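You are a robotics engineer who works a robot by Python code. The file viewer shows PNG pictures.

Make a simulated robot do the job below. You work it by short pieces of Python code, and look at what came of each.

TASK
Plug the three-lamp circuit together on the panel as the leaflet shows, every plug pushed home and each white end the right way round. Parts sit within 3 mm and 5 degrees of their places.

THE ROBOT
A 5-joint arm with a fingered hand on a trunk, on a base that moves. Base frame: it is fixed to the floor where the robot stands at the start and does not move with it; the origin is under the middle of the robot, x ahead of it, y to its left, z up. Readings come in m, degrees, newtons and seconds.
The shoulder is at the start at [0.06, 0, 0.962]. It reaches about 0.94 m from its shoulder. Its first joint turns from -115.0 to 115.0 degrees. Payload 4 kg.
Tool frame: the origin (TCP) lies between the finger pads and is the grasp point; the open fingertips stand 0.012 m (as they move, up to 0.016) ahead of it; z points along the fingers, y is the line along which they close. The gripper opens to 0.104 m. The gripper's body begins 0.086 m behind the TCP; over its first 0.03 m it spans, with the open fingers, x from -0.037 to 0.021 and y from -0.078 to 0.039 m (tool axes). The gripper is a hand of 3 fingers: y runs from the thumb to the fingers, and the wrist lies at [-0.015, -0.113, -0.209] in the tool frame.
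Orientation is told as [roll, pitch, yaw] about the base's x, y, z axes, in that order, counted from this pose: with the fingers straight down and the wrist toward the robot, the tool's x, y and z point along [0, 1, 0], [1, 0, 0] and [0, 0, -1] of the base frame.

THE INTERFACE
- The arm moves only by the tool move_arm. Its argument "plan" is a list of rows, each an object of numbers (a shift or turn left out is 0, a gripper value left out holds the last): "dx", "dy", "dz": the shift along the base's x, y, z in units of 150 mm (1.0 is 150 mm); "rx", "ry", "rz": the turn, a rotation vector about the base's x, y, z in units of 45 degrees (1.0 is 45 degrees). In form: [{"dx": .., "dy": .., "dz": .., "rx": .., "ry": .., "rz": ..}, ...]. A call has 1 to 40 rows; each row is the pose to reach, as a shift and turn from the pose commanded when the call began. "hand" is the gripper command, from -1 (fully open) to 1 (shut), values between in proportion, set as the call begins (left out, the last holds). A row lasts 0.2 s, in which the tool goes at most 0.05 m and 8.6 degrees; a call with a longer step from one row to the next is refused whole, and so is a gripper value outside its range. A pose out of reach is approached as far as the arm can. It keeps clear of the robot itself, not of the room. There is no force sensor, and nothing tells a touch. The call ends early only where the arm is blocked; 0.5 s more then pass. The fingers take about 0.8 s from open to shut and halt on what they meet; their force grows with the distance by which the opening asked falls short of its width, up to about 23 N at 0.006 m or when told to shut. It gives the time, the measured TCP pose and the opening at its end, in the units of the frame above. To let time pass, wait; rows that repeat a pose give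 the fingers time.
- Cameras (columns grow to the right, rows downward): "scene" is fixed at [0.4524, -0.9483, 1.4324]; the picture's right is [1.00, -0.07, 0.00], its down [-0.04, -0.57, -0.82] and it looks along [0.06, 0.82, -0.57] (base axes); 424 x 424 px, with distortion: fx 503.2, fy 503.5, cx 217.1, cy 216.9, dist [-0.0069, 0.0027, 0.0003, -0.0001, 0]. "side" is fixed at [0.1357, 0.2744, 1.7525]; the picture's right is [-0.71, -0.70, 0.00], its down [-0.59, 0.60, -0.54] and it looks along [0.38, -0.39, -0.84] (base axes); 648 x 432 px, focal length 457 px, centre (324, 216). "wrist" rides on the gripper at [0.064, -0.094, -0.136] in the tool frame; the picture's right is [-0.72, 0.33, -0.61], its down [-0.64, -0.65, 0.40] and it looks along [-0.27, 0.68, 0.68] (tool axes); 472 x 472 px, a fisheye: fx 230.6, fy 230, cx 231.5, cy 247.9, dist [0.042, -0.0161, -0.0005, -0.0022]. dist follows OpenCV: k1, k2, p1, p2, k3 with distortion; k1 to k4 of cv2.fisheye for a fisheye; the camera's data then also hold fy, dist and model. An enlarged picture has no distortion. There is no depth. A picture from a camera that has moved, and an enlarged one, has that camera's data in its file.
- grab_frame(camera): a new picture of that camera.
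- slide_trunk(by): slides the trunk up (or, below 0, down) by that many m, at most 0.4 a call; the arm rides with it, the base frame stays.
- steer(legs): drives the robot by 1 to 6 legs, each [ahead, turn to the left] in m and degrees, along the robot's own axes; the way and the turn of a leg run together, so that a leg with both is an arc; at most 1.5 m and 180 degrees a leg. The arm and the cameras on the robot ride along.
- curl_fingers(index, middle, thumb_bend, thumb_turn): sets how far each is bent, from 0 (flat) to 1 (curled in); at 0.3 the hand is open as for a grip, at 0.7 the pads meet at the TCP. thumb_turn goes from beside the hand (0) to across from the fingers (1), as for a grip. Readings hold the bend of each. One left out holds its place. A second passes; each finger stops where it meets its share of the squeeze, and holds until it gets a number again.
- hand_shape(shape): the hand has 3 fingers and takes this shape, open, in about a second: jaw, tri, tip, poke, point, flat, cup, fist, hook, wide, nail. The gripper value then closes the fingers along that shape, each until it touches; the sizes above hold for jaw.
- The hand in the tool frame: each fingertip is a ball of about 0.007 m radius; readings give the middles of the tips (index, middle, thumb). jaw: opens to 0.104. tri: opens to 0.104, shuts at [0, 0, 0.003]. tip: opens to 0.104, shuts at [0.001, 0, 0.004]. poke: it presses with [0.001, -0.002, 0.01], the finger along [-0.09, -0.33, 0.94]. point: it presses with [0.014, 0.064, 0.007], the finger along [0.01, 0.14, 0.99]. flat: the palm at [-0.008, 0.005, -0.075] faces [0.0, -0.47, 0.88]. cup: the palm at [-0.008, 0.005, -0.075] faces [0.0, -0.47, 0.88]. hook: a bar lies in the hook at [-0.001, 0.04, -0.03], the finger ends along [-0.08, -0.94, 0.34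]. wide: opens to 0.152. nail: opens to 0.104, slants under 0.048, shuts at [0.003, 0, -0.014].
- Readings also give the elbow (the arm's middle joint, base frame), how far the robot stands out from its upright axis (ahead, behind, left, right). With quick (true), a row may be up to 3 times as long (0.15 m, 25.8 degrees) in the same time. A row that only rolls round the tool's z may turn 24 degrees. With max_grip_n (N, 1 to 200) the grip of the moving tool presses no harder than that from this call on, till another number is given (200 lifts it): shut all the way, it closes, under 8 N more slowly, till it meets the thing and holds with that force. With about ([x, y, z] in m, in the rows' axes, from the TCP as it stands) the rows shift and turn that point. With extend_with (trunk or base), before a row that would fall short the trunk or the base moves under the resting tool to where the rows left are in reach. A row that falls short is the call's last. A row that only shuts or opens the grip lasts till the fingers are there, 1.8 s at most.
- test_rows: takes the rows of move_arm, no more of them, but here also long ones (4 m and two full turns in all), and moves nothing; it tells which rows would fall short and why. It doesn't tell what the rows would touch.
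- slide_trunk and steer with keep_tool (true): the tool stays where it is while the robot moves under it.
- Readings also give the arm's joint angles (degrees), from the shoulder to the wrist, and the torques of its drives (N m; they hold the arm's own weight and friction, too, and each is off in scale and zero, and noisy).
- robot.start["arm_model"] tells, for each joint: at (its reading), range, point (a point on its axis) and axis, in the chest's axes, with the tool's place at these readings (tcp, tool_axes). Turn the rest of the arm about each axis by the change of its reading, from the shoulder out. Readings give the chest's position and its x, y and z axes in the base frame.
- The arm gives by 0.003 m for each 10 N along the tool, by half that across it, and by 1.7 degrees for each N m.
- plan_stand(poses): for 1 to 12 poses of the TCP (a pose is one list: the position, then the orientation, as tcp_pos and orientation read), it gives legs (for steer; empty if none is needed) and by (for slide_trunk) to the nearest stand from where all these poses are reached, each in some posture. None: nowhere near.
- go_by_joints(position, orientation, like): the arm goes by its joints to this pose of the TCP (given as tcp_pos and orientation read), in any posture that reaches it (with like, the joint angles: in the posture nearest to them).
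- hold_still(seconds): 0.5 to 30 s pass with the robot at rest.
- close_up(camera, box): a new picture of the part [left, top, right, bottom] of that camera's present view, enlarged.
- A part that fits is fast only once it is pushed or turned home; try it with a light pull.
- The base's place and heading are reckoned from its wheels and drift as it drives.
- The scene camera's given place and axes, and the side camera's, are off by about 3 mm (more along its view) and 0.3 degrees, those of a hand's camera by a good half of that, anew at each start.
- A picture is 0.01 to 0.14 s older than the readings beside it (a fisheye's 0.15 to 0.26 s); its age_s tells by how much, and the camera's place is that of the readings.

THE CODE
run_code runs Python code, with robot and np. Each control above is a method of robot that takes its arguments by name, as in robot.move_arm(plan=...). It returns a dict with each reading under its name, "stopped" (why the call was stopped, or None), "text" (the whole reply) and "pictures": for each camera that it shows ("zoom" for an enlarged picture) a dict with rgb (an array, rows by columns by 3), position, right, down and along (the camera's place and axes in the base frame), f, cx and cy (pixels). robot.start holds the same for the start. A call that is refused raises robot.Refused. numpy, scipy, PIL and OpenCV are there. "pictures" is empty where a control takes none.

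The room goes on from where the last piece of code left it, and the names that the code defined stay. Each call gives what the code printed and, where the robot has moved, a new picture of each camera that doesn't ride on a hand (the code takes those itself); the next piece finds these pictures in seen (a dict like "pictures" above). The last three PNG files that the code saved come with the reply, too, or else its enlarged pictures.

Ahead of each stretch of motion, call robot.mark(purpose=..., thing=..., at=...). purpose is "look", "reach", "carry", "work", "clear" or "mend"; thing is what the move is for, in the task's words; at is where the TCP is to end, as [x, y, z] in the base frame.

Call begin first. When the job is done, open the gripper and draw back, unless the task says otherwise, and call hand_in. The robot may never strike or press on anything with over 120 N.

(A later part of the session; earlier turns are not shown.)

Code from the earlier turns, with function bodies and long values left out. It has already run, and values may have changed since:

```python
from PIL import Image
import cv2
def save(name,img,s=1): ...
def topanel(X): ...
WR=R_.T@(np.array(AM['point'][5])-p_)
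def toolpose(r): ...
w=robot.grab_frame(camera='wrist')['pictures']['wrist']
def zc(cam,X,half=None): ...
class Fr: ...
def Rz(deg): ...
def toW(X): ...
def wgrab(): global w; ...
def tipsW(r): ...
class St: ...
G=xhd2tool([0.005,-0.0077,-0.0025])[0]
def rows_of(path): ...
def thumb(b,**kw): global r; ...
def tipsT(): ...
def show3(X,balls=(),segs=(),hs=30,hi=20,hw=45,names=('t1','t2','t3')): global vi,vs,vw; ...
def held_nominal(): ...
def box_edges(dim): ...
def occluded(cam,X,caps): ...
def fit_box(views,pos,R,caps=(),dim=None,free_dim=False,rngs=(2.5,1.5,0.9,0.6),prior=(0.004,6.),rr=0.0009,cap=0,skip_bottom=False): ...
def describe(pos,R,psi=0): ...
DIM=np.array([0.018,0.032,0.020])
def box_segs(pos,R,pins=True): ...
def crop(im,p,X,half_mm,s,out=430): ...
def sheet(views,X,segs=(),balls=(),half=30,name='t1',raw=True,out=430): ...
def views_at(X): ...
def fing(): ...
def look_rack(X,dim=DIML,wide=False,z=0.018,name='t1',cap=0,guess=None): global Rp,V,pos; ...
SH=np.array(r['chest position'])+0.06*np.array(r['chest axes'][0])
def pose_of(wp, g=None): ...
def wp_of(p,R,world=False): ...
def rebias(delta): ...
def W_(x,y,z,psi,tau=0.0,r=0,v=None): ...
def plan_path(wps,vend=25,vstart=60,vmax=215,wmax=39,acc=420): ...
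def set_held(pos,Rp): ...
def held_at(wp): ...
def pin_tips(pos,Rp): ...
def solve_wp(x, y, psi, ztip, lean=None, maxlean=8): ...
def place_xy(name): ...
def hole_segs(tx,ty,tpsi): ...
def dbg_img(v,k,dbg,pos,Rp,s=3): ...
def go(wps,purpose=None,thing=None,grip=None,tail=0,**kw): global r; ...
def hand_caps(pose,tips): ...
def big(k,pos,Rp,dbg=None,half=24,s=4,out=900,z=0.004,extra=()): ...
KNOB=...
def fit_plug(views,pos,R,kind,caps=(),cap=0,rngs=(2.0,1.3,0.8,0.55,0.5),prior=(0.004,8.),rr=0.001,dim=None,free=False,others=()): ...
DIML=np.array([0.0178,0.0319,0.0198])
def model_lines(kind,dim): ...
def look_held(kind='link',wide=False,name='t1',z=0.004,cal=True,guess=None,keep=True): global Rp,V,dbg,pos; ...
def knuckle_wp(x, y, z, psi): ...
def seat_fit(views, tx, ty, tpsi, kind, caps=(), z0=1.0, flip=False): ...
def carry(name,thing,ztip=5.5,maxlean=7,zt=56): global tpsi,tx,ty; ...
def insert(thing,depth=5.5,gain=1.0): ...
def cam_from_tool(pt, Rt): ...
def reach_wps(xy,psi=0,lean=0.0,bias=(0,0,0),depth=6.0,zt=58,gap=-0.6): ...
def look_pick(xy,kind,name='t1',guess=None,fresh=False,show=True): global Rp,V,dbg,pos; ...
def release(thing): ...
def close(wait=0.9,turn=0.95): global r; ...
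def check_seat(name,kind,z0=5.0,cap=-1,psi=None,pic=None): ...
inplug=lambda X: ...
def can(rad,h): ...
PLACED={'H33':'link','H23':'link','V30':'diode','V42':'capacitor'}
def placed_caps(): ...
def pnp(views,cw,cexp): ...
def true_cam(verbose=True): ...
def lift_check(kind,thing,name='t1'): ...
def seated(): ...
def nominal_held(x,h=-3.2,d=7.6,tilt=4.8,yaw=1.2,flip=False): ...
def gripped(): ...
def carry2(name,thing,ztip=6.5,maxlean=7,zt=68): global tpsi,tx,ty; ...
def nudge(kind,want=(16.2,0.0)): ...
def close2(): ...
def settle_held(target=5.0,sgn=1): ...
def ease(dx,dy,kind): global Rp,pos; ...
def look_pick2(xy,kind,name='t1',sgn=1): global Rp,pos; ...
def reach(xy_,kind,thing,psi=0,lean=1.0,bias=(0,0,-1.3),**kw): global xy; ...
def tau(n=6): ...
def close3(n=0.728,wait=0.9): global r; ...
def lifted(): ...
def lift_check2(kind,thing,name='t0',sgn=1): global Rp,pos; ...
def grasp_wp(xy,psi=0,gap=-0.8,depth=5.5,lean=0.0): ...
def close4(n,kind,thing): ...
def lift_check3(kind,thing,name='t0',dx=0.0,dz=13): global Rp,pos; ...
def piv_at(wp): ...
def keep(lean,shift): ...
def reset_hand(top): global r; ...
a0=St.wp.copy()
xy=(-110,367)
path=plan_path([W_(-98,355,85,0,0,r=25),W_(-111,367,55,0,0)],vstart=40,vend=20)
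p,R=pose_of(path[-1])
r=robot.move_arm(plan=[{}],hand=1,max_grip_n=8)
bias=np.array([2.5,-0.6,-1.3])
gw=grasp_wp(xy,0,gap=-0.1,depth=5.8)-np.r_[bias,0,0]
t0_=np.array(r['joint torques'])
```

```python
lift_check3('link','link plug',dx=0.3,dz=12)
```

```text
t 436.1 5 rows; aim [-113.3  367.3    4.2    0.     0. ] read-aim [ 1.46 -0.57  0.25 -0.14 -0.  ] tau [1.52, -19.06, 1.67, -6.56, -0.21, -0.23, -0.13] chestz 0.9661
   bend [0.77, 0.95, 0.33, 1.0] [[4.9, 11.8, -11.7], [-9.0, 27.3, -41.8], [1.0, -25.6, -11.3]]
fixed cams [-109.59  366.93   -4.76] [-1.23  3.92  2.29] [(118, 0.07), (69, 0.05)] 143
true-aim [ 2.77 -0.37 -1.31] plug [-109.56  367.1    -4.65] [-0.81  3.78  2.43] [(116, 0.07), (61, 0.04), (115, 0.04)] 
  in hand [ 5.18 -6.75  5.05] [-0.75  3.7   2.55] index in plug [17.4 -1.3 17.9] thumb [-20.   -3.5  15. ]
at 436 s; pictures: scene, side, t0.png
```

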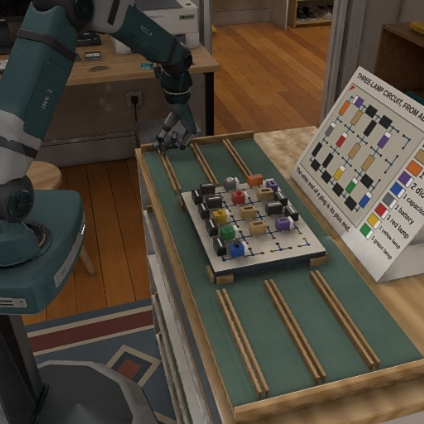

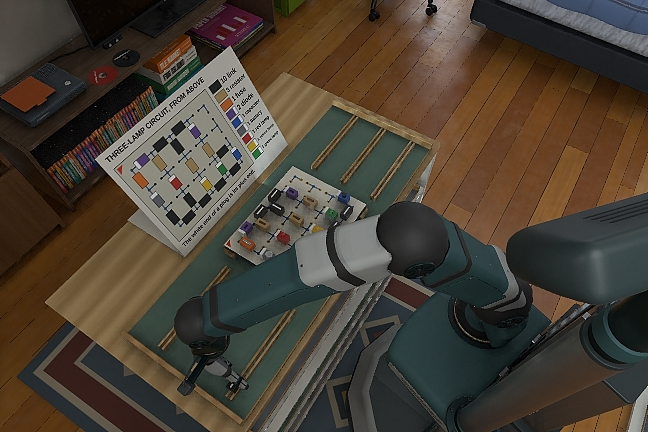

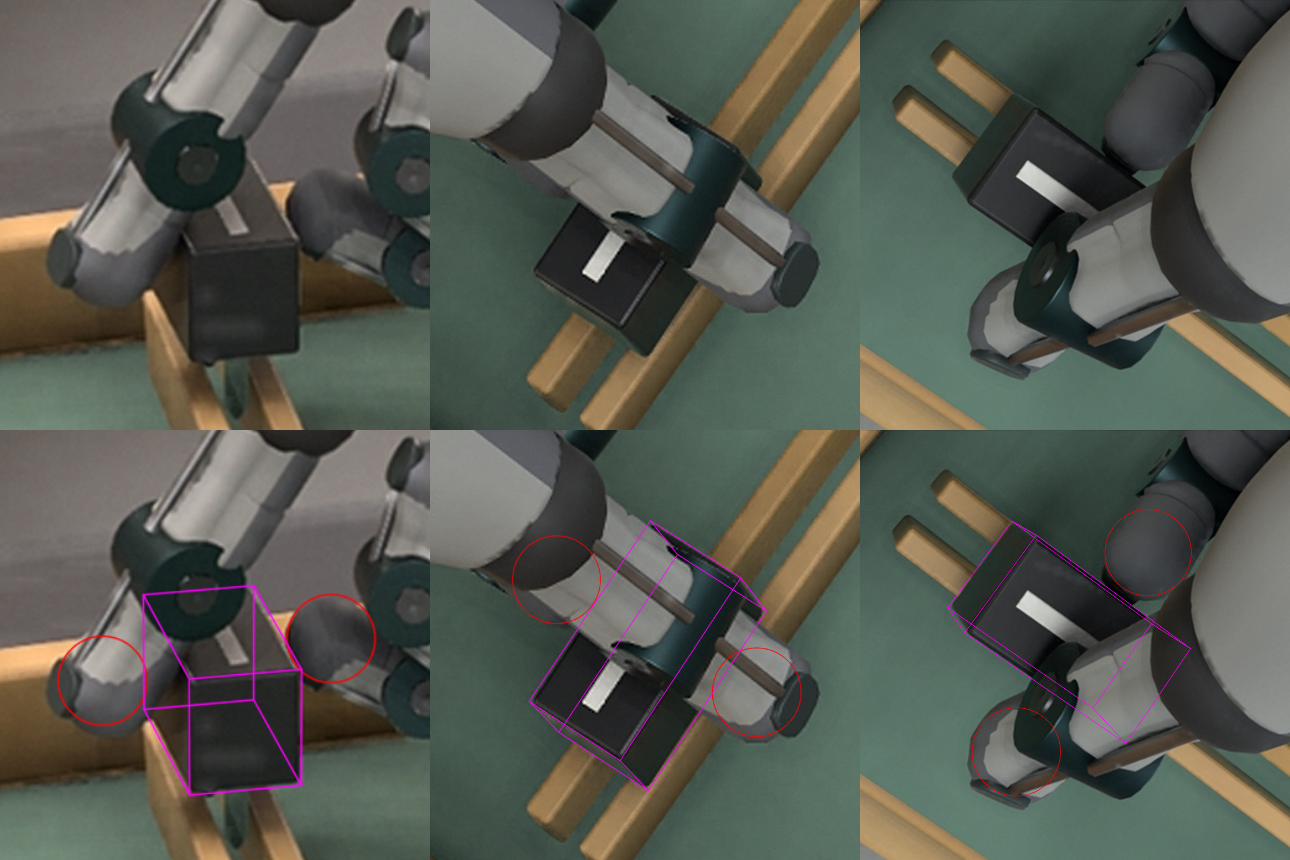

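```python
settle_held(5.0); BIAS=np.array([0.9,-1.9,-1.0,-0.3,0.0])
carry('H32','link plug',zt=70,ztip=7.0,maxlean=10); look_held('link',wide=True)
```

```text
t 440.2 20 rows; aim [-30.5 -83.2  28.8  -2.2  -4.8] read-aim [-0.58 -1.42  1.12  0.06  0.09] tau [1.52, -16.48, 1.91, -6.03, -0.18, -0.37, -0.06] chestz 0.9661
   bend [0.77, 0.95, 0.32, 0.99] [[4.9, 11.8, -11.7], [-9.0, 27.3, -41.8], [2.2, -24.1, -10.0]]
rings 12 of 16 e 0.25 true-aim [ 0.17 -1.34 -0.83 -0.23  0.08]
plug [-28.01 -84.36  19.77] [-2.24 -1.82 -1.91] [(93, 0.07), (91, 0.08), (109, 0.06)] score 240 
  in hand [ 5.41 -6.06  5.89] [-1.48  2.75  0.58] tips-holes [[1.21, 0.61, 6.42], [0.57, 0.64, 7.16]]
at 440 s; pictures: scene, side, t1.png
```

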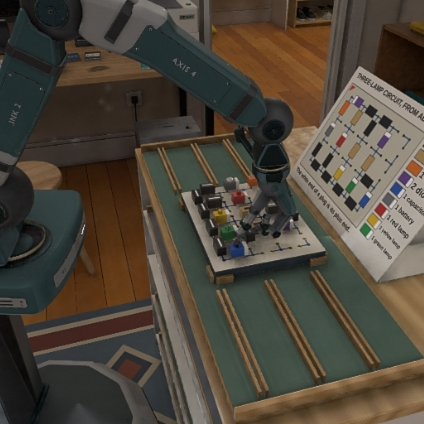

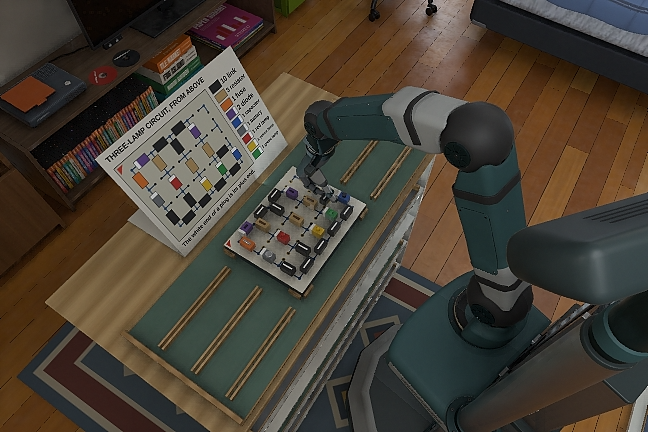

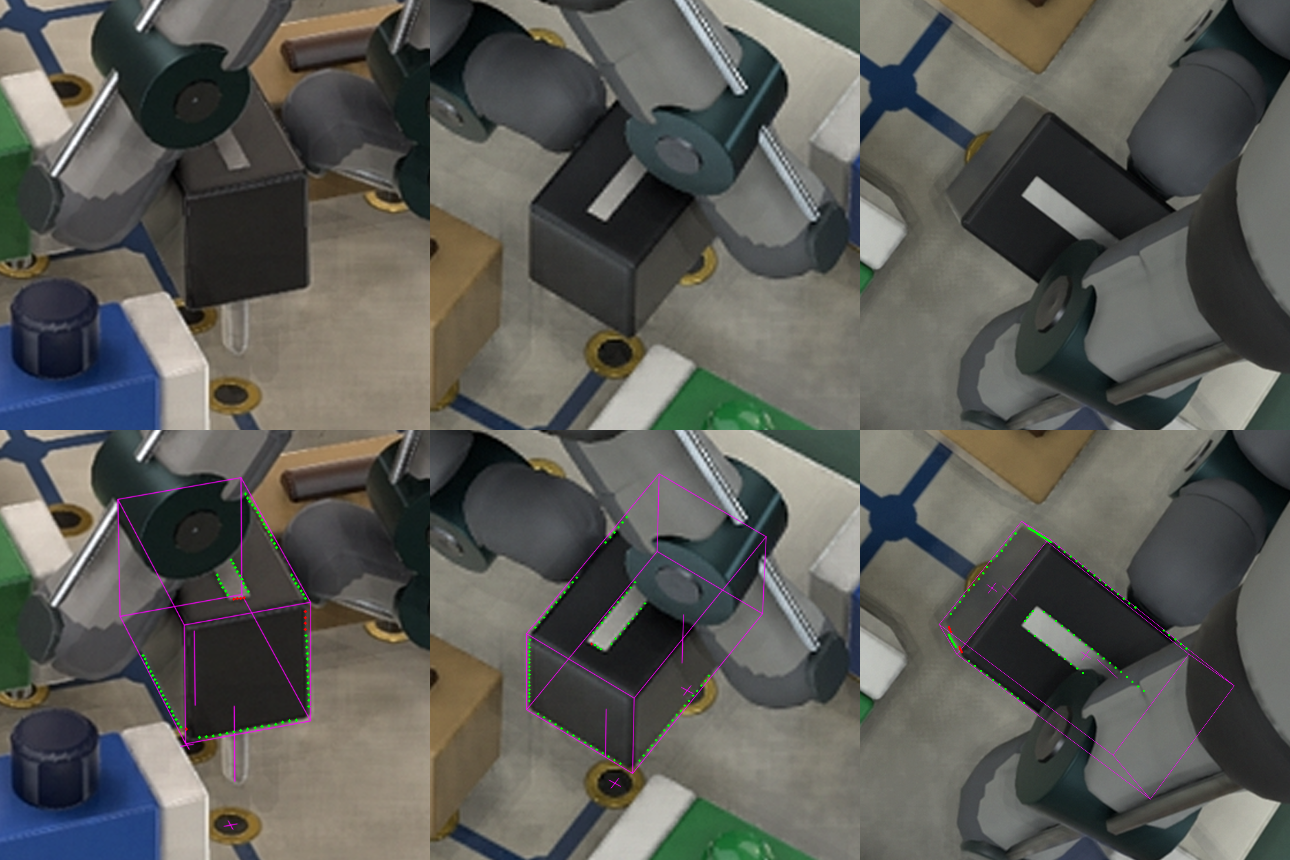

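```python
insert2('link plug',depth=8.0); look_held('link',wide=True,name='t2'); ok=seated()
print(G,WR,SH,KNOB,DIM,DIML)
```

```text
t 442.3 10 rows; aim [-30.9 -84.5  13.3  -0.2  -4.8] read-aim [ 1.34 -1.32  2.2  -0.37  0.07] tau [0.98, -14.77, 1.83, -5.54, -0.18, -0.59, -0.04] chestz 0.9662
   bend [0.78, 0.95, 0.22, 0.99] [[5.4, 10.1, -12.6], [-9.0, 27.3, -41.8], [2.2, -26.2, -11.2]]
rings 13 of 15 e 0.21 true-aim [ 1.55 -0.58  0.69 -0.53  0.07]
plug [-28.51 -84.92   6.71] [-2.06  0.61  0.  ] [(71, 0.07), (80, 0.03), (106, 0.03)] score 197 
  in hand [ 5.26 -7.41  4.77] [-1.22  5.2   0.86] tips-holes [[-0.15, 0.1, -6.62], [-0.14, 0.11, -5.94]]
pins in: True
[ 0.005  -0.0077  0.0026] [-0.015  -0.1135 -0.2092] [ 0.1533 -0.1816  0.966 ] {'link': None, 'resistor': (0.003, 0.008, 0.0225), 'fuse': (0.003, 0.009, 0.023), 'diode': (0.003, 0.006, 0.023), 'lamp': (0.0055, 0, 0.024), 'capacitor': (0.0072, 0, 0.0245), 'battery': (0.0085, 0, 0.021)} [0.018 0.032 0.02 ] [0.0178 0.0319 0.0198]
at 442 s; pictures: scene, side, t2.png
```

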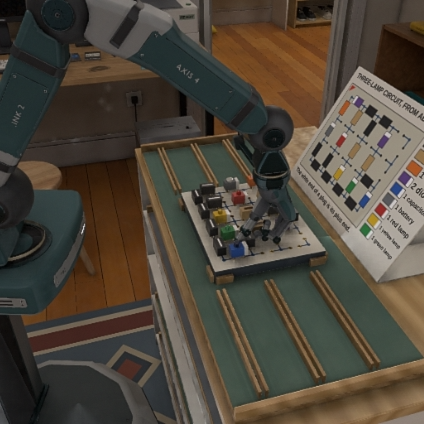

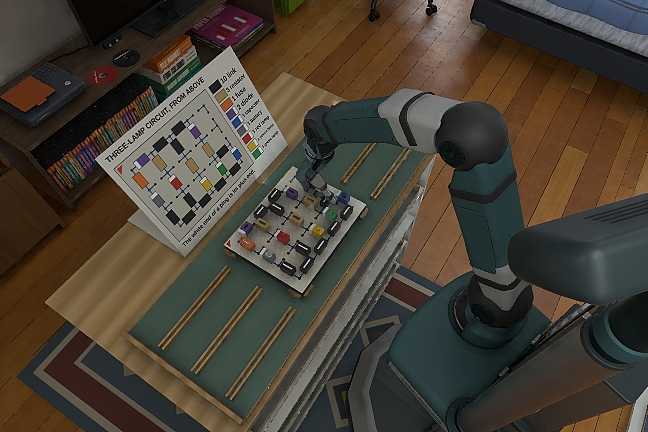

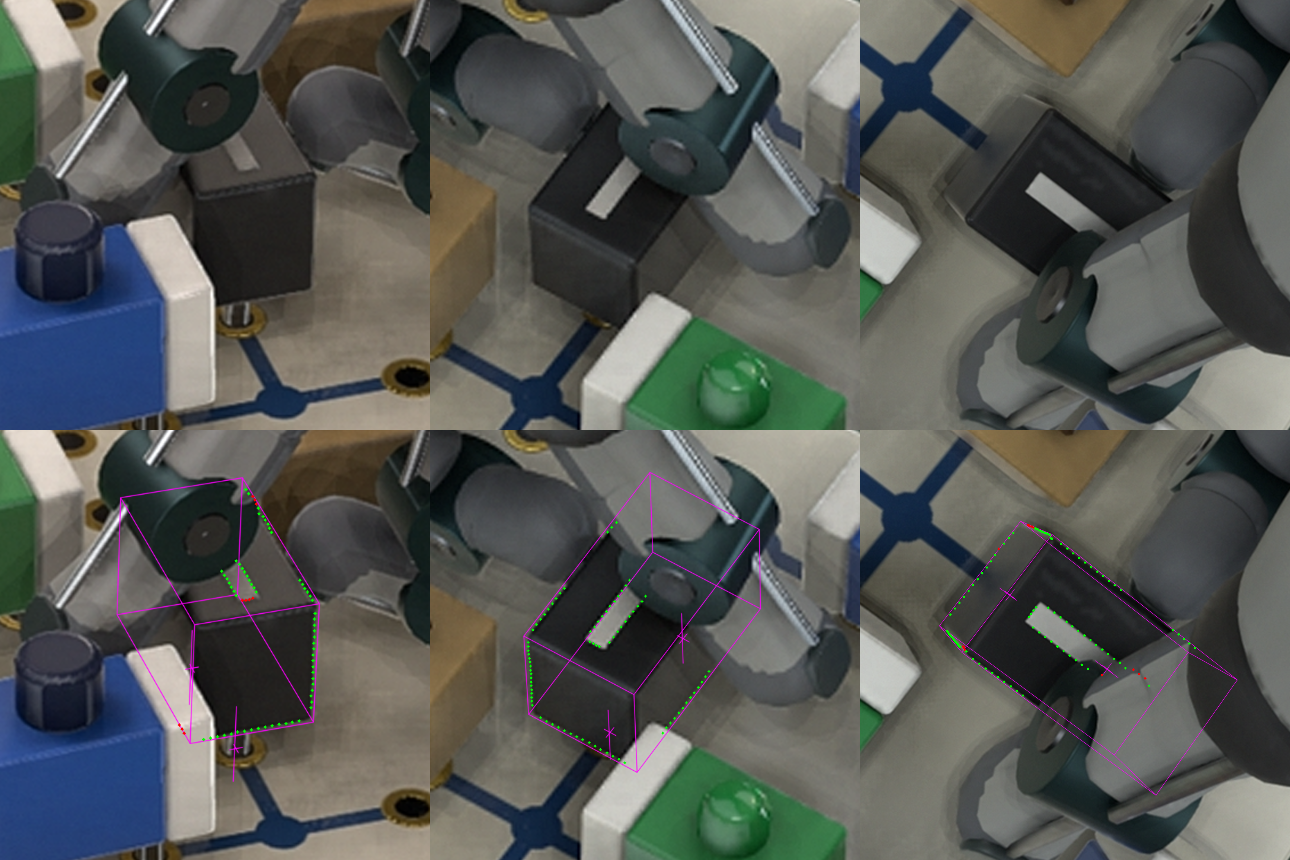

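```python
PLACED['H32']='link'; release('link plug'); a0=St.wp.copy()
wps=[W_(*(a0+[3,0,3,0,0]),r=2),W_(a0[0]+5,a0[1],48,a0[3],a0[4],r=20),W_(-28,-85,72,-10,-47)]
path=plan_path(wps,vstart=30,vend=30); print(robot.test_rows(plan=rows_of(path))['text'])
go(wps,purpose='clear',thing='link plug',grip=200,vstart=30,vend=30)
r=robot.hand_shape(shape='poke'); print(r['text'])
X=toW(np.array(r['tcp_pos']))+[0,0,0.015]
a=zc('scene',X,60); b=zc('side',X,45)
save('t1',np.hstack([cv2.resize(a['rgb'],(640,640)),cv2.resize(b['rgb'],(640,640))]))
```

```text
t 443.6 thumb 0.3 index [  5.   11.2 -13.5] thumb [  6.8 -49.  -34. ] w 0.0464 read-aim [ 2.2  -0.18  1.1  -0.37  0.07]
every row is in reach
fingertips at the last pose, as now bent (base frame): [[0.593, -0.166, 0.915], [0.584, -0.179, 0.947], [0.538, -0.167, 0.886]]
t 446.0 10 rows; aim [-28. -85.  72. -10. -47.] read-aim [ 0.68 -1.27  1.87  0.07  0.06] tau [1.62, -9.27, 1.59, -6.32, -0.22, -0.98, 0.02] chestz 0.9661
clock: 447.6
tcp_pos: [0.5964, -0.1715, 0.8995]
orientation: [-2.0, -10.0, 1.7]
grip_width: 0.0002
shape: poke
bend: [0.68, 0.89, 1.0, 0.93]
fingertips: [[0.0017, 0.0057, 0.0053], [-0.0087, -0.0047, -0.0406], [0.0117, 0.0016, -0.0379]]
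joint angles: [-5.3, -3.7, 0.0, 138.0, 0.0, -1.2, -2.8]
joint torques: [1.4, -8.8, 1.51, -6.67, -0.23, -0.91, -0.05]
elbow: [0.1687, -0.1808, 1.305]
trunk travel left (down, up): [-0.475, 0.515]
robot x, y, heading: [0.0922, -0.1759, -6.3]
stands out: [0.542, 0.286, 0.326, 0.326]
chest position: [0.0934, -0.1773, 0.9661]
chest axes: [[0.9949, -0.1006, 0.0], [0.1006, 0.9949, -0.0001], [0.0, 0.0001, 1.0]]
at 448 s; pictures: scene, side, t1.png
```

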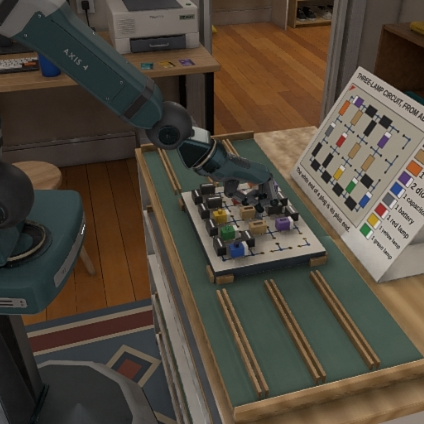

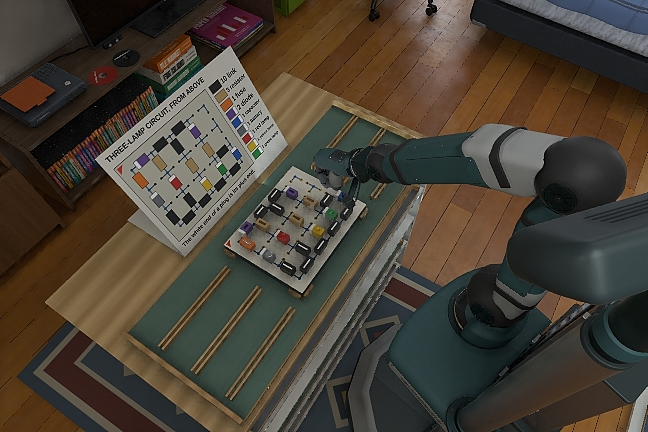

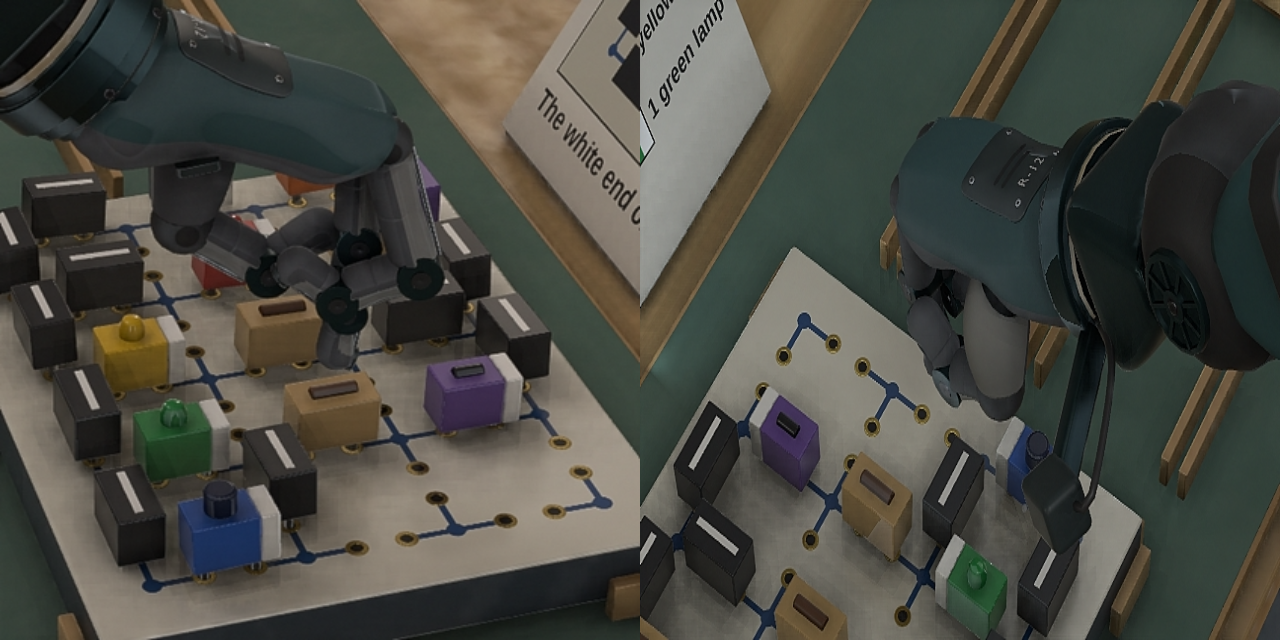

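```python
o=robot.grab_frame(camera='scene')
print(o.keys())
print({k:o[k] for k in o if k not in('pictures','text')})
print(r['text'])
print(G, St.wp, St.true, St.__dict__.keys())
```

```text
dict_keys(['stopped', 'text', 'taken', 'pictures'])
{'stopped': None, 'taken': ''}
clock: 447.6
tcp_pos: [0.5964, -0.1715, 0.8995]
orientation: [-2.0, -10.0, 1.7]
grip_width: 0.0002
shape: poke
bend: [0.68, 0.89, 1.0, 0.93]
fingertips: [[0.0017, 0.0057, 0.0053], [-0.0087, -0.0047, -0.0406], [0.0117, 0.0016, -0.0379]]
joint angles: [-5.3, -3.7, 0.0, 138.0, 0.0, -1.2, -2.8]
joint torques: [1.4, -8.8, 1.51, -6.67, -0.23, -0.91, -0.05]
elbow: [0.1687, -0.1808, 1.305]
trunk travel left (down, up): [-0.475, 0.515]
robot x, y, heading: [0.0922, -0.1759, -6.3]
stands out: [0.542, 0.286, 0.326, 0.326]
chest position: [0.0934, -0.1773, 0.9661]
chest axes: [[0.9949, -0.1006, 0.0], [0.1006, 0.9949, -0.0001], [0.0, 0.0001, 1.0]]
[ 0.005  -0.0077  0.0026] [-28. -85.  72. -10. -47.] (array([ 0.5788, -0.1883,  0.8388]), array([[-0.1868,  0.831 , -0.524 ],
       [ 0.9823,  0.1503, -0.1117],
       [-0.0141, -0.5356, -0.8444]])) dict_keys(['__module__', '__firstlineno__', '__static_attributes__', '__dict__', '__weakref__', '__doc__', 'p', 'R', 'wp', 'd', 'true', 'wt', 'hp', 'hR', 'err', 'cap', 'pb', 'inh'])
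at 448 s; pictures: none, as the robot has not moved
```

```python
r=robot.hold_still(seconds=0.5)
print(r['text'])
p,R=toolpose(r); pw=toW(p); Rw=Rz(Fr.yaw)@R
tip=pw+Rw@np.array(r['fingertips'][0]); print(topanel(tip)*1000, Fr.__dict__, BIAS)
a=zc('scene',tip+[0,0,0.02],50); b=zc('side',tip+[0,0,0.0],60)
print(a['rgb'].shape,b['rgb'].shape)
balls=[(pw+Rw@np.array(t),0.007) for t in r['fingertips']]
save('t1',np.hstack([np.array(Image.fromarray(a['rgb']).resize((640,640))),np.array(Image.fromarray(b['rgb']).resize((int(640*b['rgb'].shape[1]/b['rgb'].shape[0]),640)))]))
wgrab(); save('t2',w['rgb'],2)
```

```text
clock: 448.1
tcp_pos: [0.5965, -0.1715, 0.8995]
orientation: [-2.0, -9.9, 1.7]
grip_width: 0.0002
shape: poke
bend: [0.7, 0.93, 1.0, 1.0]
fingertips: [[0.0021, 0.0021, 0.0046], [-0.009, -0.0046, -0.046], [0.0058, -0.0034, -0.0406]]
joint angles: [-5.2, -3.7, 0.0, 137.9, 0.0, -1.2, -2.8]
joint torques: [1.4, -8.74, 1.61, -6.48, -0.18, -0.99, -0.08]
elbow: [0.1687, -0.1808, 1.305]
trunk travel left (down, up): [-0.475, 0.515]
robot x, y, heading: [0.0922, -0.1759, -6.3]
stands out: [0.539, 0.286, 0.326, 0.326]
chest position: [0.0934, -0.1772, 0.9661]
chest axes: [[0.9949, -0.1006, 0.0], [0.1006, 0.9949, -0.0001], [0.0, 0.0001, 1.0]]
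[[-17.8981 -91.0284  73.912 ]] {'__module__': 'builtins', '__firstlineno__': 12, 'yaw': np.float64(-0.5707650996519407), 't': array([-0.0151, -0.0129,  0.0053]), '__static_attributes__': (), '__dict__': <attribute '__dict__' of 'Fr' objects>, '__weakref__': <attribute '__weakref__' of 'Fr' objects>, '__doc__': None} [ 0.9 -1.9 -1.  -0.3  0. ]
(424, 424, 3) (432, 648, 3)
at 448 s; pictures: scene, side, t1.png, t2.png
```

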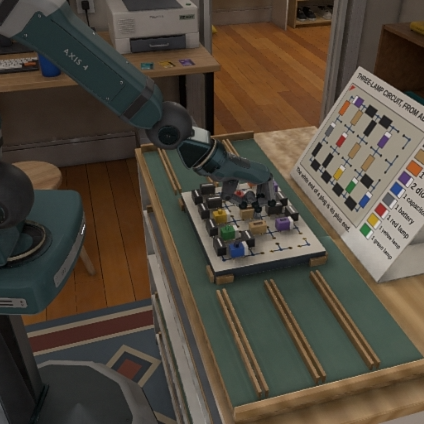

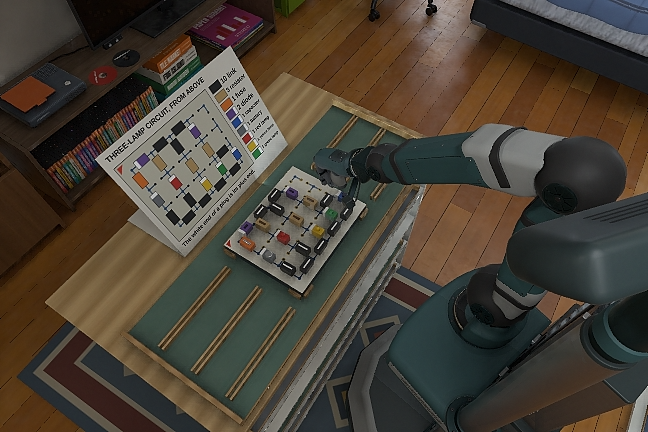

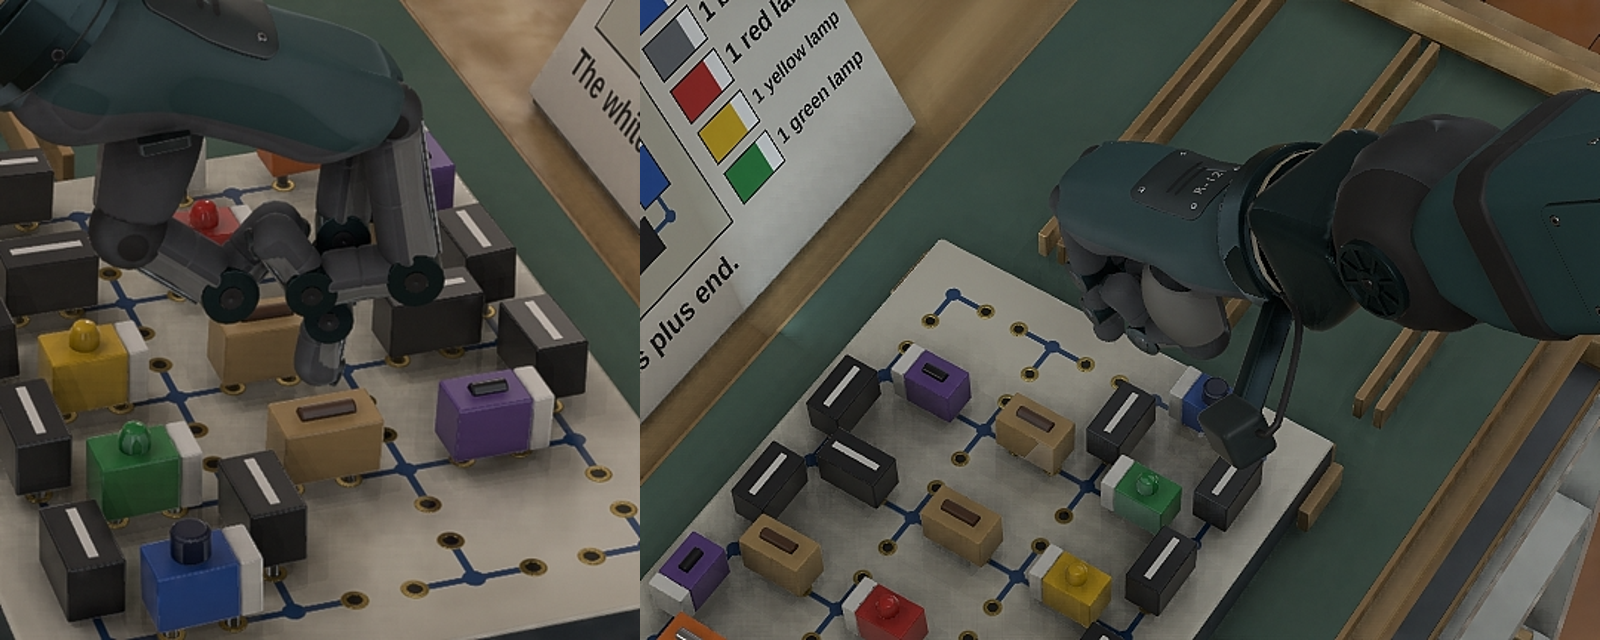

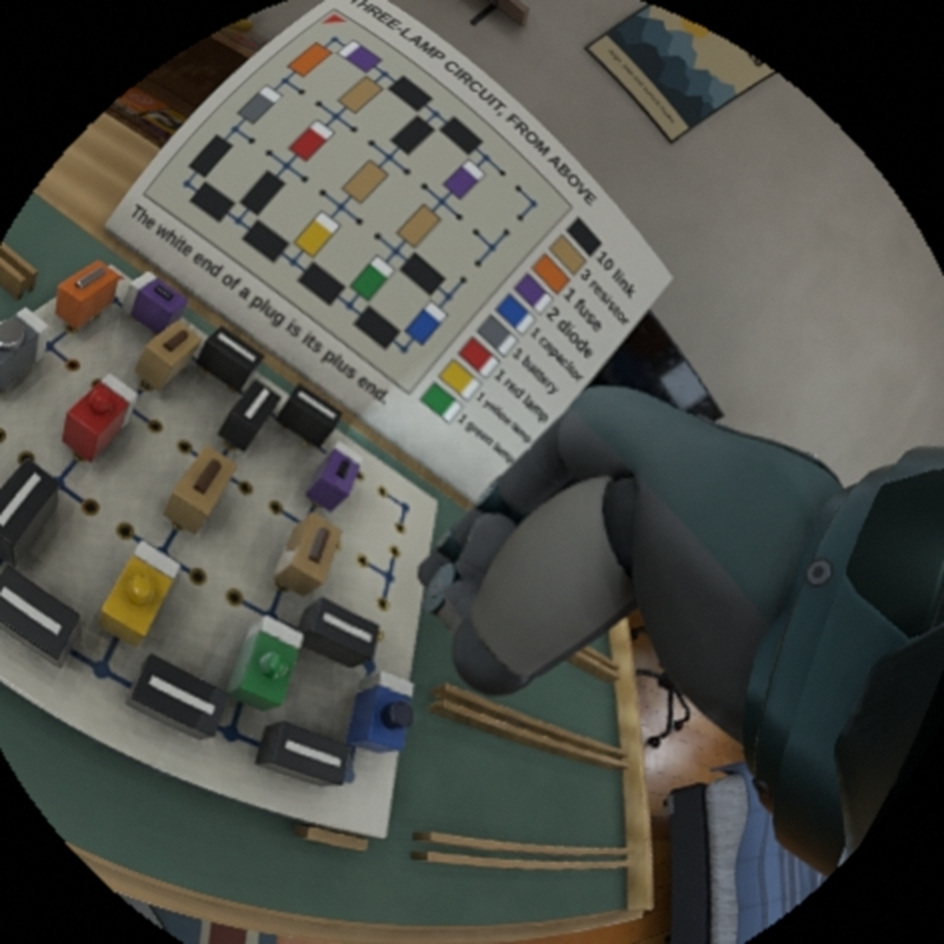

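```python
G=np.array([0.0018,0.0008,0.0038]); St.wp=wp_of(St.p,St.R); print(St.wp)
shp=topanel(toW(SH))[0]*1000; print(shp)
def radial(x,y): return np.degrees(np.arctan2(y-shp[1],x-shp[0]))
def testwp(wp):
    o=robot.test_rows(plan=rows_of([np.array(wp,float)])); return o['text']
for nm in ['H23','H03','V22','H32','V21']:
    x,y,_=place_xy(nm)
    for tau in (-37,-42,-47,-54):
        print(nm,tau,testwp([x,y,21,radial(x,y),tau]).replace('\n',' ')[:230])
print(robot.start['arm_model'])
```

```text
[-20.2188 -89.7265  72.4186 -10.     -47.0048]
[-456.4987   -9.112   144.6519]
H23 -37 every row is in reach fingertips at the last pose, as now bent (base frame): [[0.522, -0.123, 0.843], [0.518, -0.134, 0.894], [0.516, -0.119, 0.888]]
H23 -42 would fall short: row 1 (row 1: joint 3 at its end (1 is at the shoulder); short by 0.029 m and 2.0 degrees; the last pose is in reach with the trunk moved by -0.05 m; with extend_with the robot looks for a place from which the ro
H23 -47 would fall short: row 1 (row 1: joint 3 at its end (1 is at the shoulder); short by 0.045 m and 3.0 degrees; the last pose is in reach with the trunk moved by 0.25 m; with extend_with the robot looks for a place from which the row
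H23 -54 would fall short: row 1 (row 1: joint 3 at its end (1 is at the shoulder); short by 0.06 m and 6.0 degrees; the last pose is in reach with the trunk moved by 0.25 m; with extend_with the robot looks for a place from which the rows
H03 -37 every row is in reach fingertips at the last pose, as now bent (base frame): [[0.498, -0.012, 0.843], [0.497, -0.023, 0.894], [0.491, -0.009, 0.888]]
H03 -42 would fall short: row 1 (row 1: joint 3 at its end (1 is at the shoulder); short by 0.049 m and 6.0 degrees; the last pose is in reach with the trunk moved by -0.05 m; with extend_with the robot looks for a place from which the ro
H03 -47 would fall short: row 1 (row 1: joint 3 at its end (1 is at the shoulder); short by 0.091 m and 12.0 degrees; the last pose is in reach with the trunk moved by 0.25 m; with extend_with the robot looks for a place from which the ro
H03 -54 would fall short: row 1 (row 1: joint 3 at its end (1 is at the shoulder); short by 0.12 m and 17.0 degrees; the last pose is in reach with the trunk moved by 0.25 m; with extend_with the robot looks for a place from which the row
V22 -37 every row is in reach fingertips at the last pose, as now bent (base frame): [[0.544, -0.089, 0.843], [0.54, -0.1, 0.894], [0.538, -0.085, 0.888]]
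V22 -42 every row is in reach fingertips at the last pose, as now bent (base frame): [[0.544, -0.089, 0.843], [0.536, -0.101, 0.894], [0.534, -0.086, 0.887]]
V22 -47 would fall short: row 1 (row 1: joint 3 at its end (1 is at the shoulder); short by 0.022 m and 2.0 degrees; the last pose is in reach with the trunk moved by -0.05 m; with extend_with the robot looks for a place from which the ro
V22 -54 would fall short: row 1 (row 1: joint 3 at its end (1 is at the shoulder); short by 0.049 m and 6.0 degrees; the last pose is in reach with the trunk moved by 0.2 m; with extend_with the robot looks for a place from which the rows
H32 -37 every row is in reach fingertips at the last pose, as now bent (base frame): [[0.59, -0.167, 0.843], [0.584, -0.177, 0.894], [0.585, -0.162, 0.888]]
H32 -42 every row is in reach fingertips at the last pose, as now bent (base frame): [[0.59, -0.167, 0.843], [0.58, -0.177, 0.894], [0.581, -0.162, 0.887]]
H32 -47 every row is in reach fingertips at the last pose, as now bent (base frame): [[0.59, -0.167, 0.843], [0.575, -0.177, 0.893], [0.577, -0.162, 0.886]]
H32 -54 every row is in reach fingertips at the last pose, as now bent (base frame): [[0.59, -0.167, 0.843], [0.569, -0.177, 0.891], [0.572, -0.162, 0.885]]
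V21 -37 every row is in reach fingertips at the last pose, as now bent (base frame): [[0.6, -0.077, 0.843], [0.596, -0.088, 0.894], [0.594, -0.074, 0.888]]
V21 -42 every row is in reach fingertips at the last pose, as now bent (base frame): [[0.6, -0.077, 0.843], [0.592, -0.089, 0.894], [0.59, -0.074, 0.887]]
V21 -47 every row is in reach fingertips at the last pose, as now bent (base frame): [[0.6, -0.077, 0.843], [0.587, -0.09, 0.893], [0.586, -0.075, 0.886]]
V21 -54 every row is in reach fingertips at the last pose, as now bent (base frame): [[0.6, -0.077, 0.843], [0.582, -0.091, 0.891], [0.581, -0.076, 0.885]]
{'at': [67.84, 20.8, 0.0, 81.7, 0.0, 40.51, 0.74], 'range': [[-112.0, 112.0], [-18.0, 155.0], [0.0, 0.0], [2.0, 147.0], [0.0, 0.0], [-115.0, 115.0], [-172.0, 172.0]], 'point': [[0.06, 0.0001, -0.1039], [0.06, 0.0001, -0.0039], [0.0736, -0.0334, 0.0912], [0.1186, -0.1439, 0.3], [0.1635, -0.254, 0.312], [0.2523, -0.472, 0.2598], [0.2682, -0.5111, 0.2039]], 'axis': [[0.0, -0.0001, -1.0], [0.9261, 0.3772, 0.0], [0.0, 0.0, 0.0], [0.9261, 0.3772, 0.0], [0.0, 0.0, 0.0], [0.9261, 0.3772, 0.0], [0.227, -0.5574, -0.7986]], 'slides': [False, False, False, False, False, False, False], 'tcp': [0.3095, -0.5714, 0.0507], 'tool_axes': [[0.93, 0.3676, 0.0078], [0.3676, -0.93, -0.0001], [0.0072, 0.0029, -1.0]]}
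at 448 s; pictures: scene, side
```

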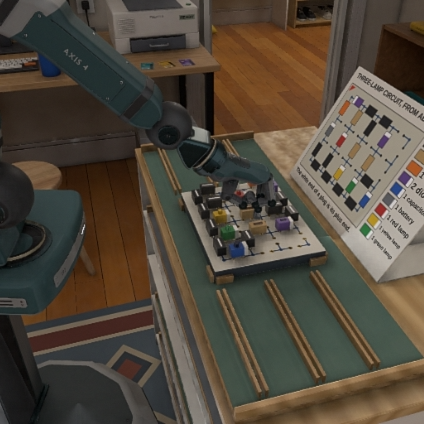

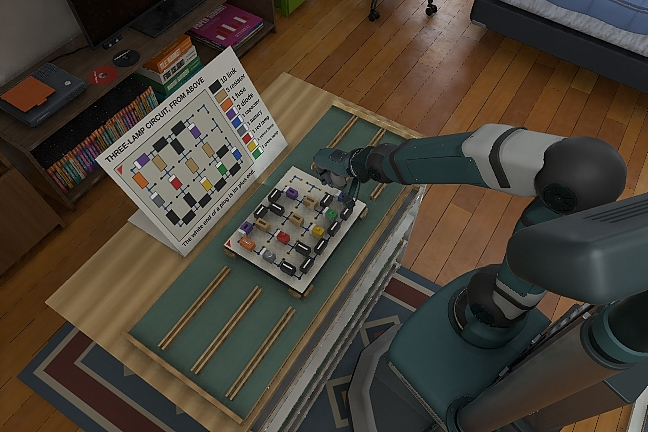

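```python
d=true_cam()
print(St.wt)
# triangulate the poking fingertip from the two fixed cameras as a check
pt,Rt=St.true; tip=pt+Rt@np.array(r['fingertips'][0]); print(topanel(tip)*1000)
a=zc('scene',tip+[0,0,0.01],35); b=zc('side',tip,36)
balls=[pt+Rt@np.array(t) for t in r['fingertips']]
sheet([a,b],tip+[0,0,0.01],balls=balls,half=45,name='t1',raw=True,out=560)
```

```text
rings 14 of 18 e 1.09 true-aim [ 0.93 -2.11  0.09 -0.11  0.02]
[-19.2893 -91.8388  72.507  -10.1092 -46.9831]
[[-17.8431 -91.8321  71.9339]]
at 448 s; pictures: t1.png
```

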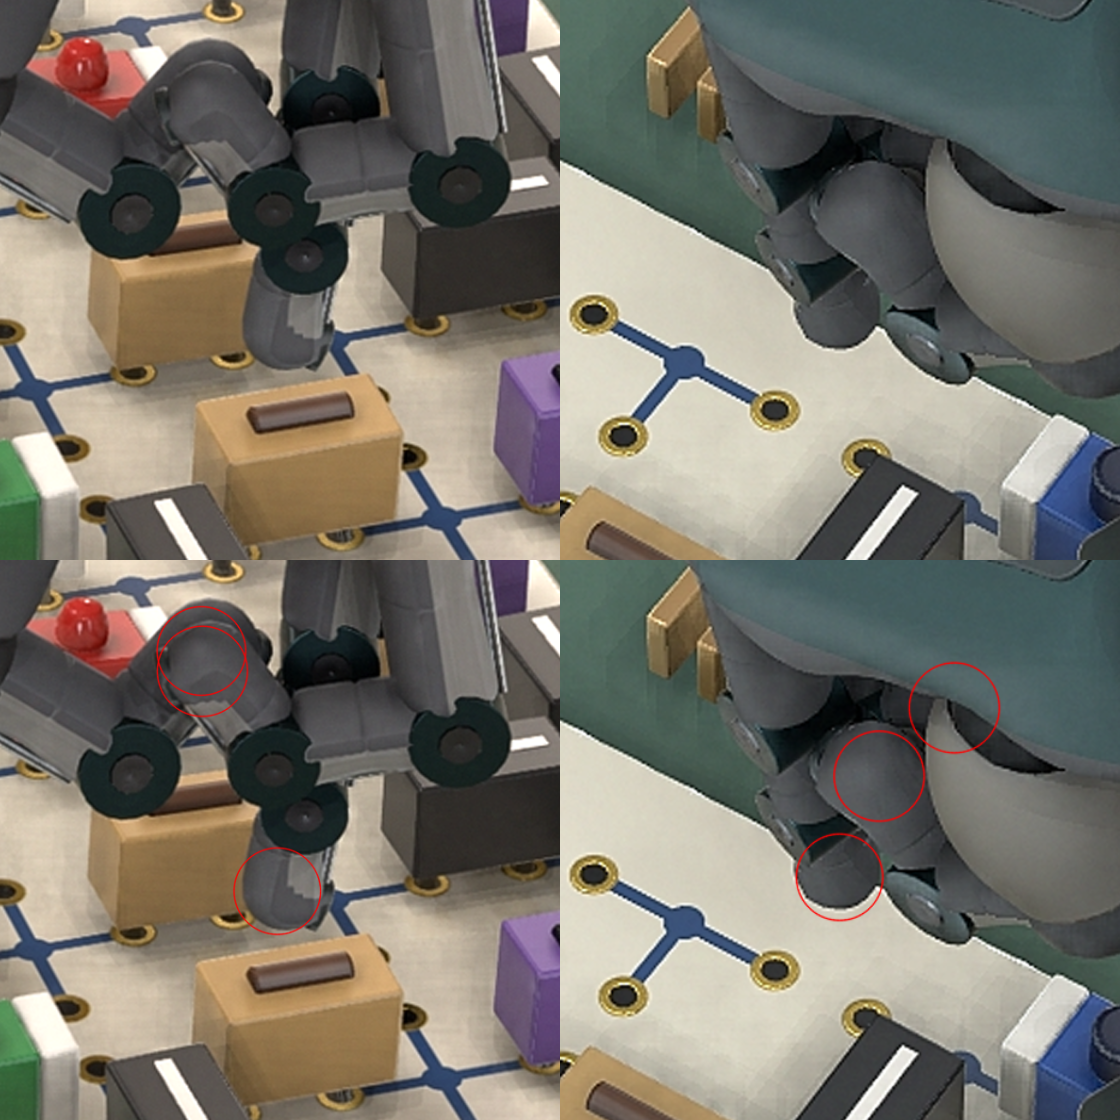

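```python
G=np.array(r['fingertips'][0]); St.wp=wp_of(St.p,St.R)
PB=np.array([0.9,-2.0,-0.5])
x,y,_=place_xy('H32'); xa,ya=x-PB[0],y-PB[1]; ps=radial(x,y); print(x,y,ps)
tau0=np.array(r['joint torques'])
go([W_(xa,ya,42,ps,-39,r=8),W_(xa,ya,25,ps,-39,v=30)],'work','push the link home',tail=2)
print(r['bend'],r['fingertips'],r['joint angles'])
ps_,Rq_,c_=check_seat('H32','link',z0=1.0,pic='t1')
```

```text
-28.5 -85.5 -10.119437641525614
t 449.9 8 rows; aim [-29.4 -83.5  25.  -10.1 -39. ] read-aim [ 1.25 -1.6   4.7  -0.01 -0.52] tau [2.37, -5.74, 1.66, -2.02, -0.21, 0.53, -0.21] chestz 0.9662
[0.71, 0.93, 1.0, 1.0] [[0.0023, 0.0005, 0.0034], [-0.009, -0.0046, -0.046], [0.0058, -0.0034, -0.0406]] [-5.8, 2.3, 0.0, 136.8, 0.0, 1.5, -2.1]
H32 [-28.63 -84.99   2.26] [-4.17 -0.2  -0.02] [(130, 0.16), (114, 0.05)] corners [3.39 1.07 3.46 1.13]
at 450 s; pictures: scene, side, t1.png
```

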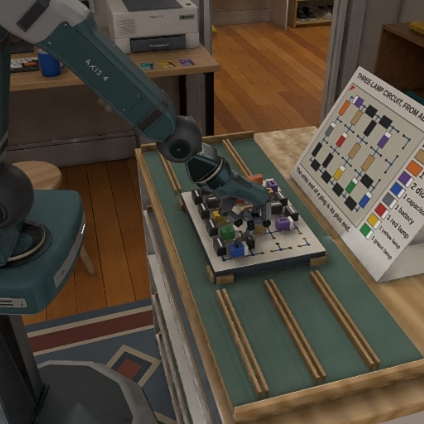

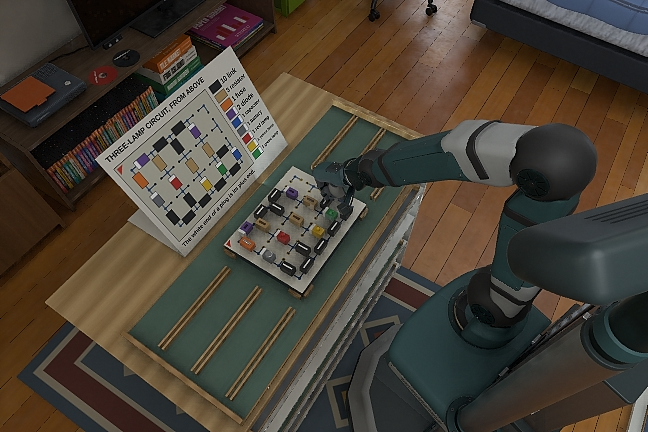

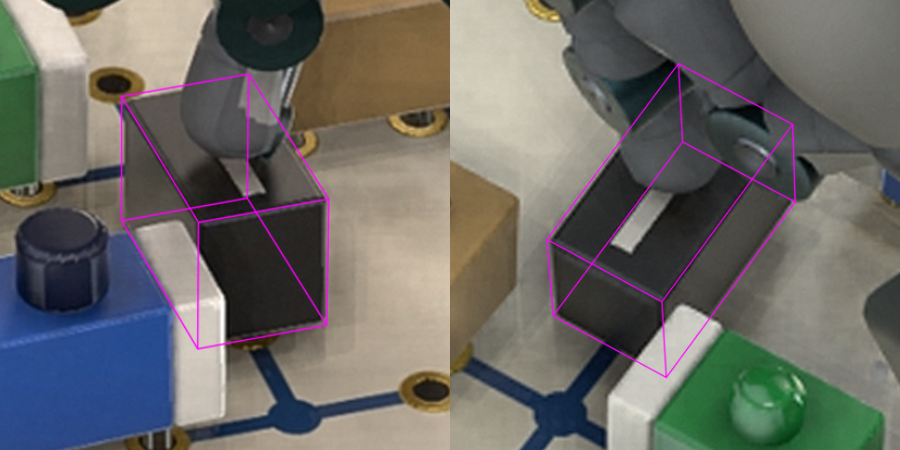

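```python
go([W_(xa,ya-0.5,20,ps,-39,v=20)],None,None,tail=2,vstart=20)
print(r['bend'],r['fingertips'],r['joint angles'])
ps_,Rq_,c_=check_seat('H32','link',z0=0.5,pic='t1')
```

```text
t 451.2 4 rows; aim [-29.4 -84.   20.  -10.1 -39. ] read-aim [ 3.43 -3.    8.22 -0.02 -0.92] tau [0.11, -3.09, 1.58, 1.8, -0.22, 1.7, -0.15] chestz 0.966
[0.71, 0.93, 1.0, 1.0] [[0.0023, 0.0005, 0.0034], [-0.009, -0.0046, -0.046], [0.0058, -0.0034, -0.0406]] [-5.7, 2.7, 0.0, 136.9, 0.0, 0.7, -2.1]
H32 [-28.57 -85.15   0.14] [-0.5   0.05 -0.02] [(132, 0.09), (115, 0.06)] corners [ 0.29  0.01  0.27 -0.01]
at 451 s; pictures: scene, side, t1.png
```

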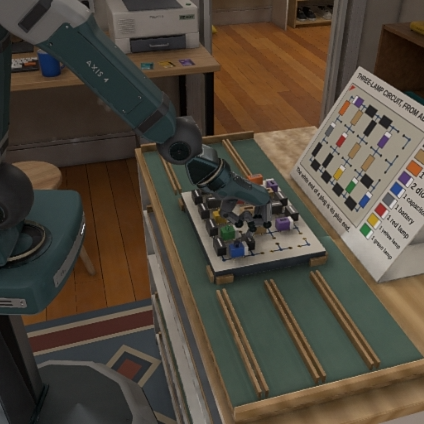

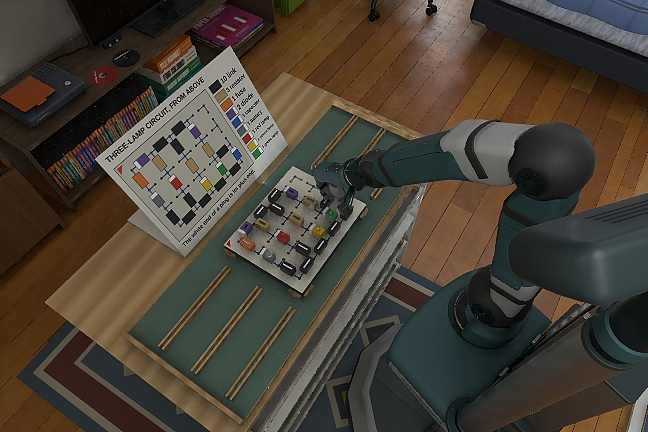

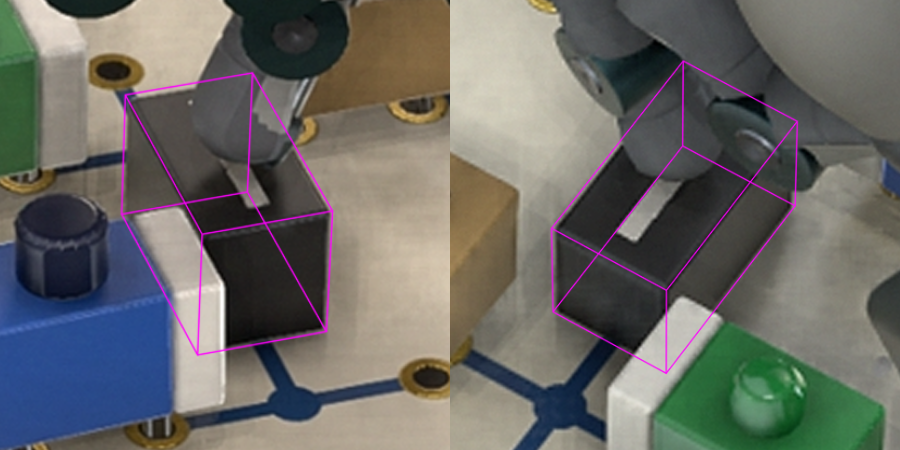

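```python
G=np.array(r['fingertips'][0]); St.wp=wp_of(St.p,St.R); print(St.wp)
print('read',wp_of(*toolpose(r)))
d=true_cam(); print(St.wt)
pt,Rt=St.true; tip=pt+Rt@G
a=zc('scene',tip,35); b=zc('side',tip,36)
sheet([a,b],tip,balls=[tip],segs=box_segs(ps_,Rq_,False),half=28,name='t1',raw=True,out=520)
print(PLACED)
```

```text
[-30.9718 -83.4793  21.1394 -10.1195 -39.0048]
read [-27.5583 -86.4773  29.3303 -10.1351 -39.9228]
rings 15 of 14 e 2.68 true-aim [ 3.06 -2.26  6.08 -0.25 -0.74]
[-27.9121 -85.7377  27.2176 -10.3676 -39.7475]
{'H33': 'link', 'H23': 'link', 'V30': 'diode', 'V42': 'capacitor', 'V32': 'lamp', 'H13': 'link', 'V22': 'lamp', 'V31': 'resistor', 'V20': 'link', 'V21': 'resistor', 'H03': 'link', 'V11': 'lamp', 'V12': 'link', 'V10': 'resistor', 'V00': 'fuse', 'V01': 'battery', 'V02': 'link', 'H20': 'link', 'H00': 'diode', 'H10': 'link', 'H32': 'link'}
at 451 s; pictures: t1.png
```

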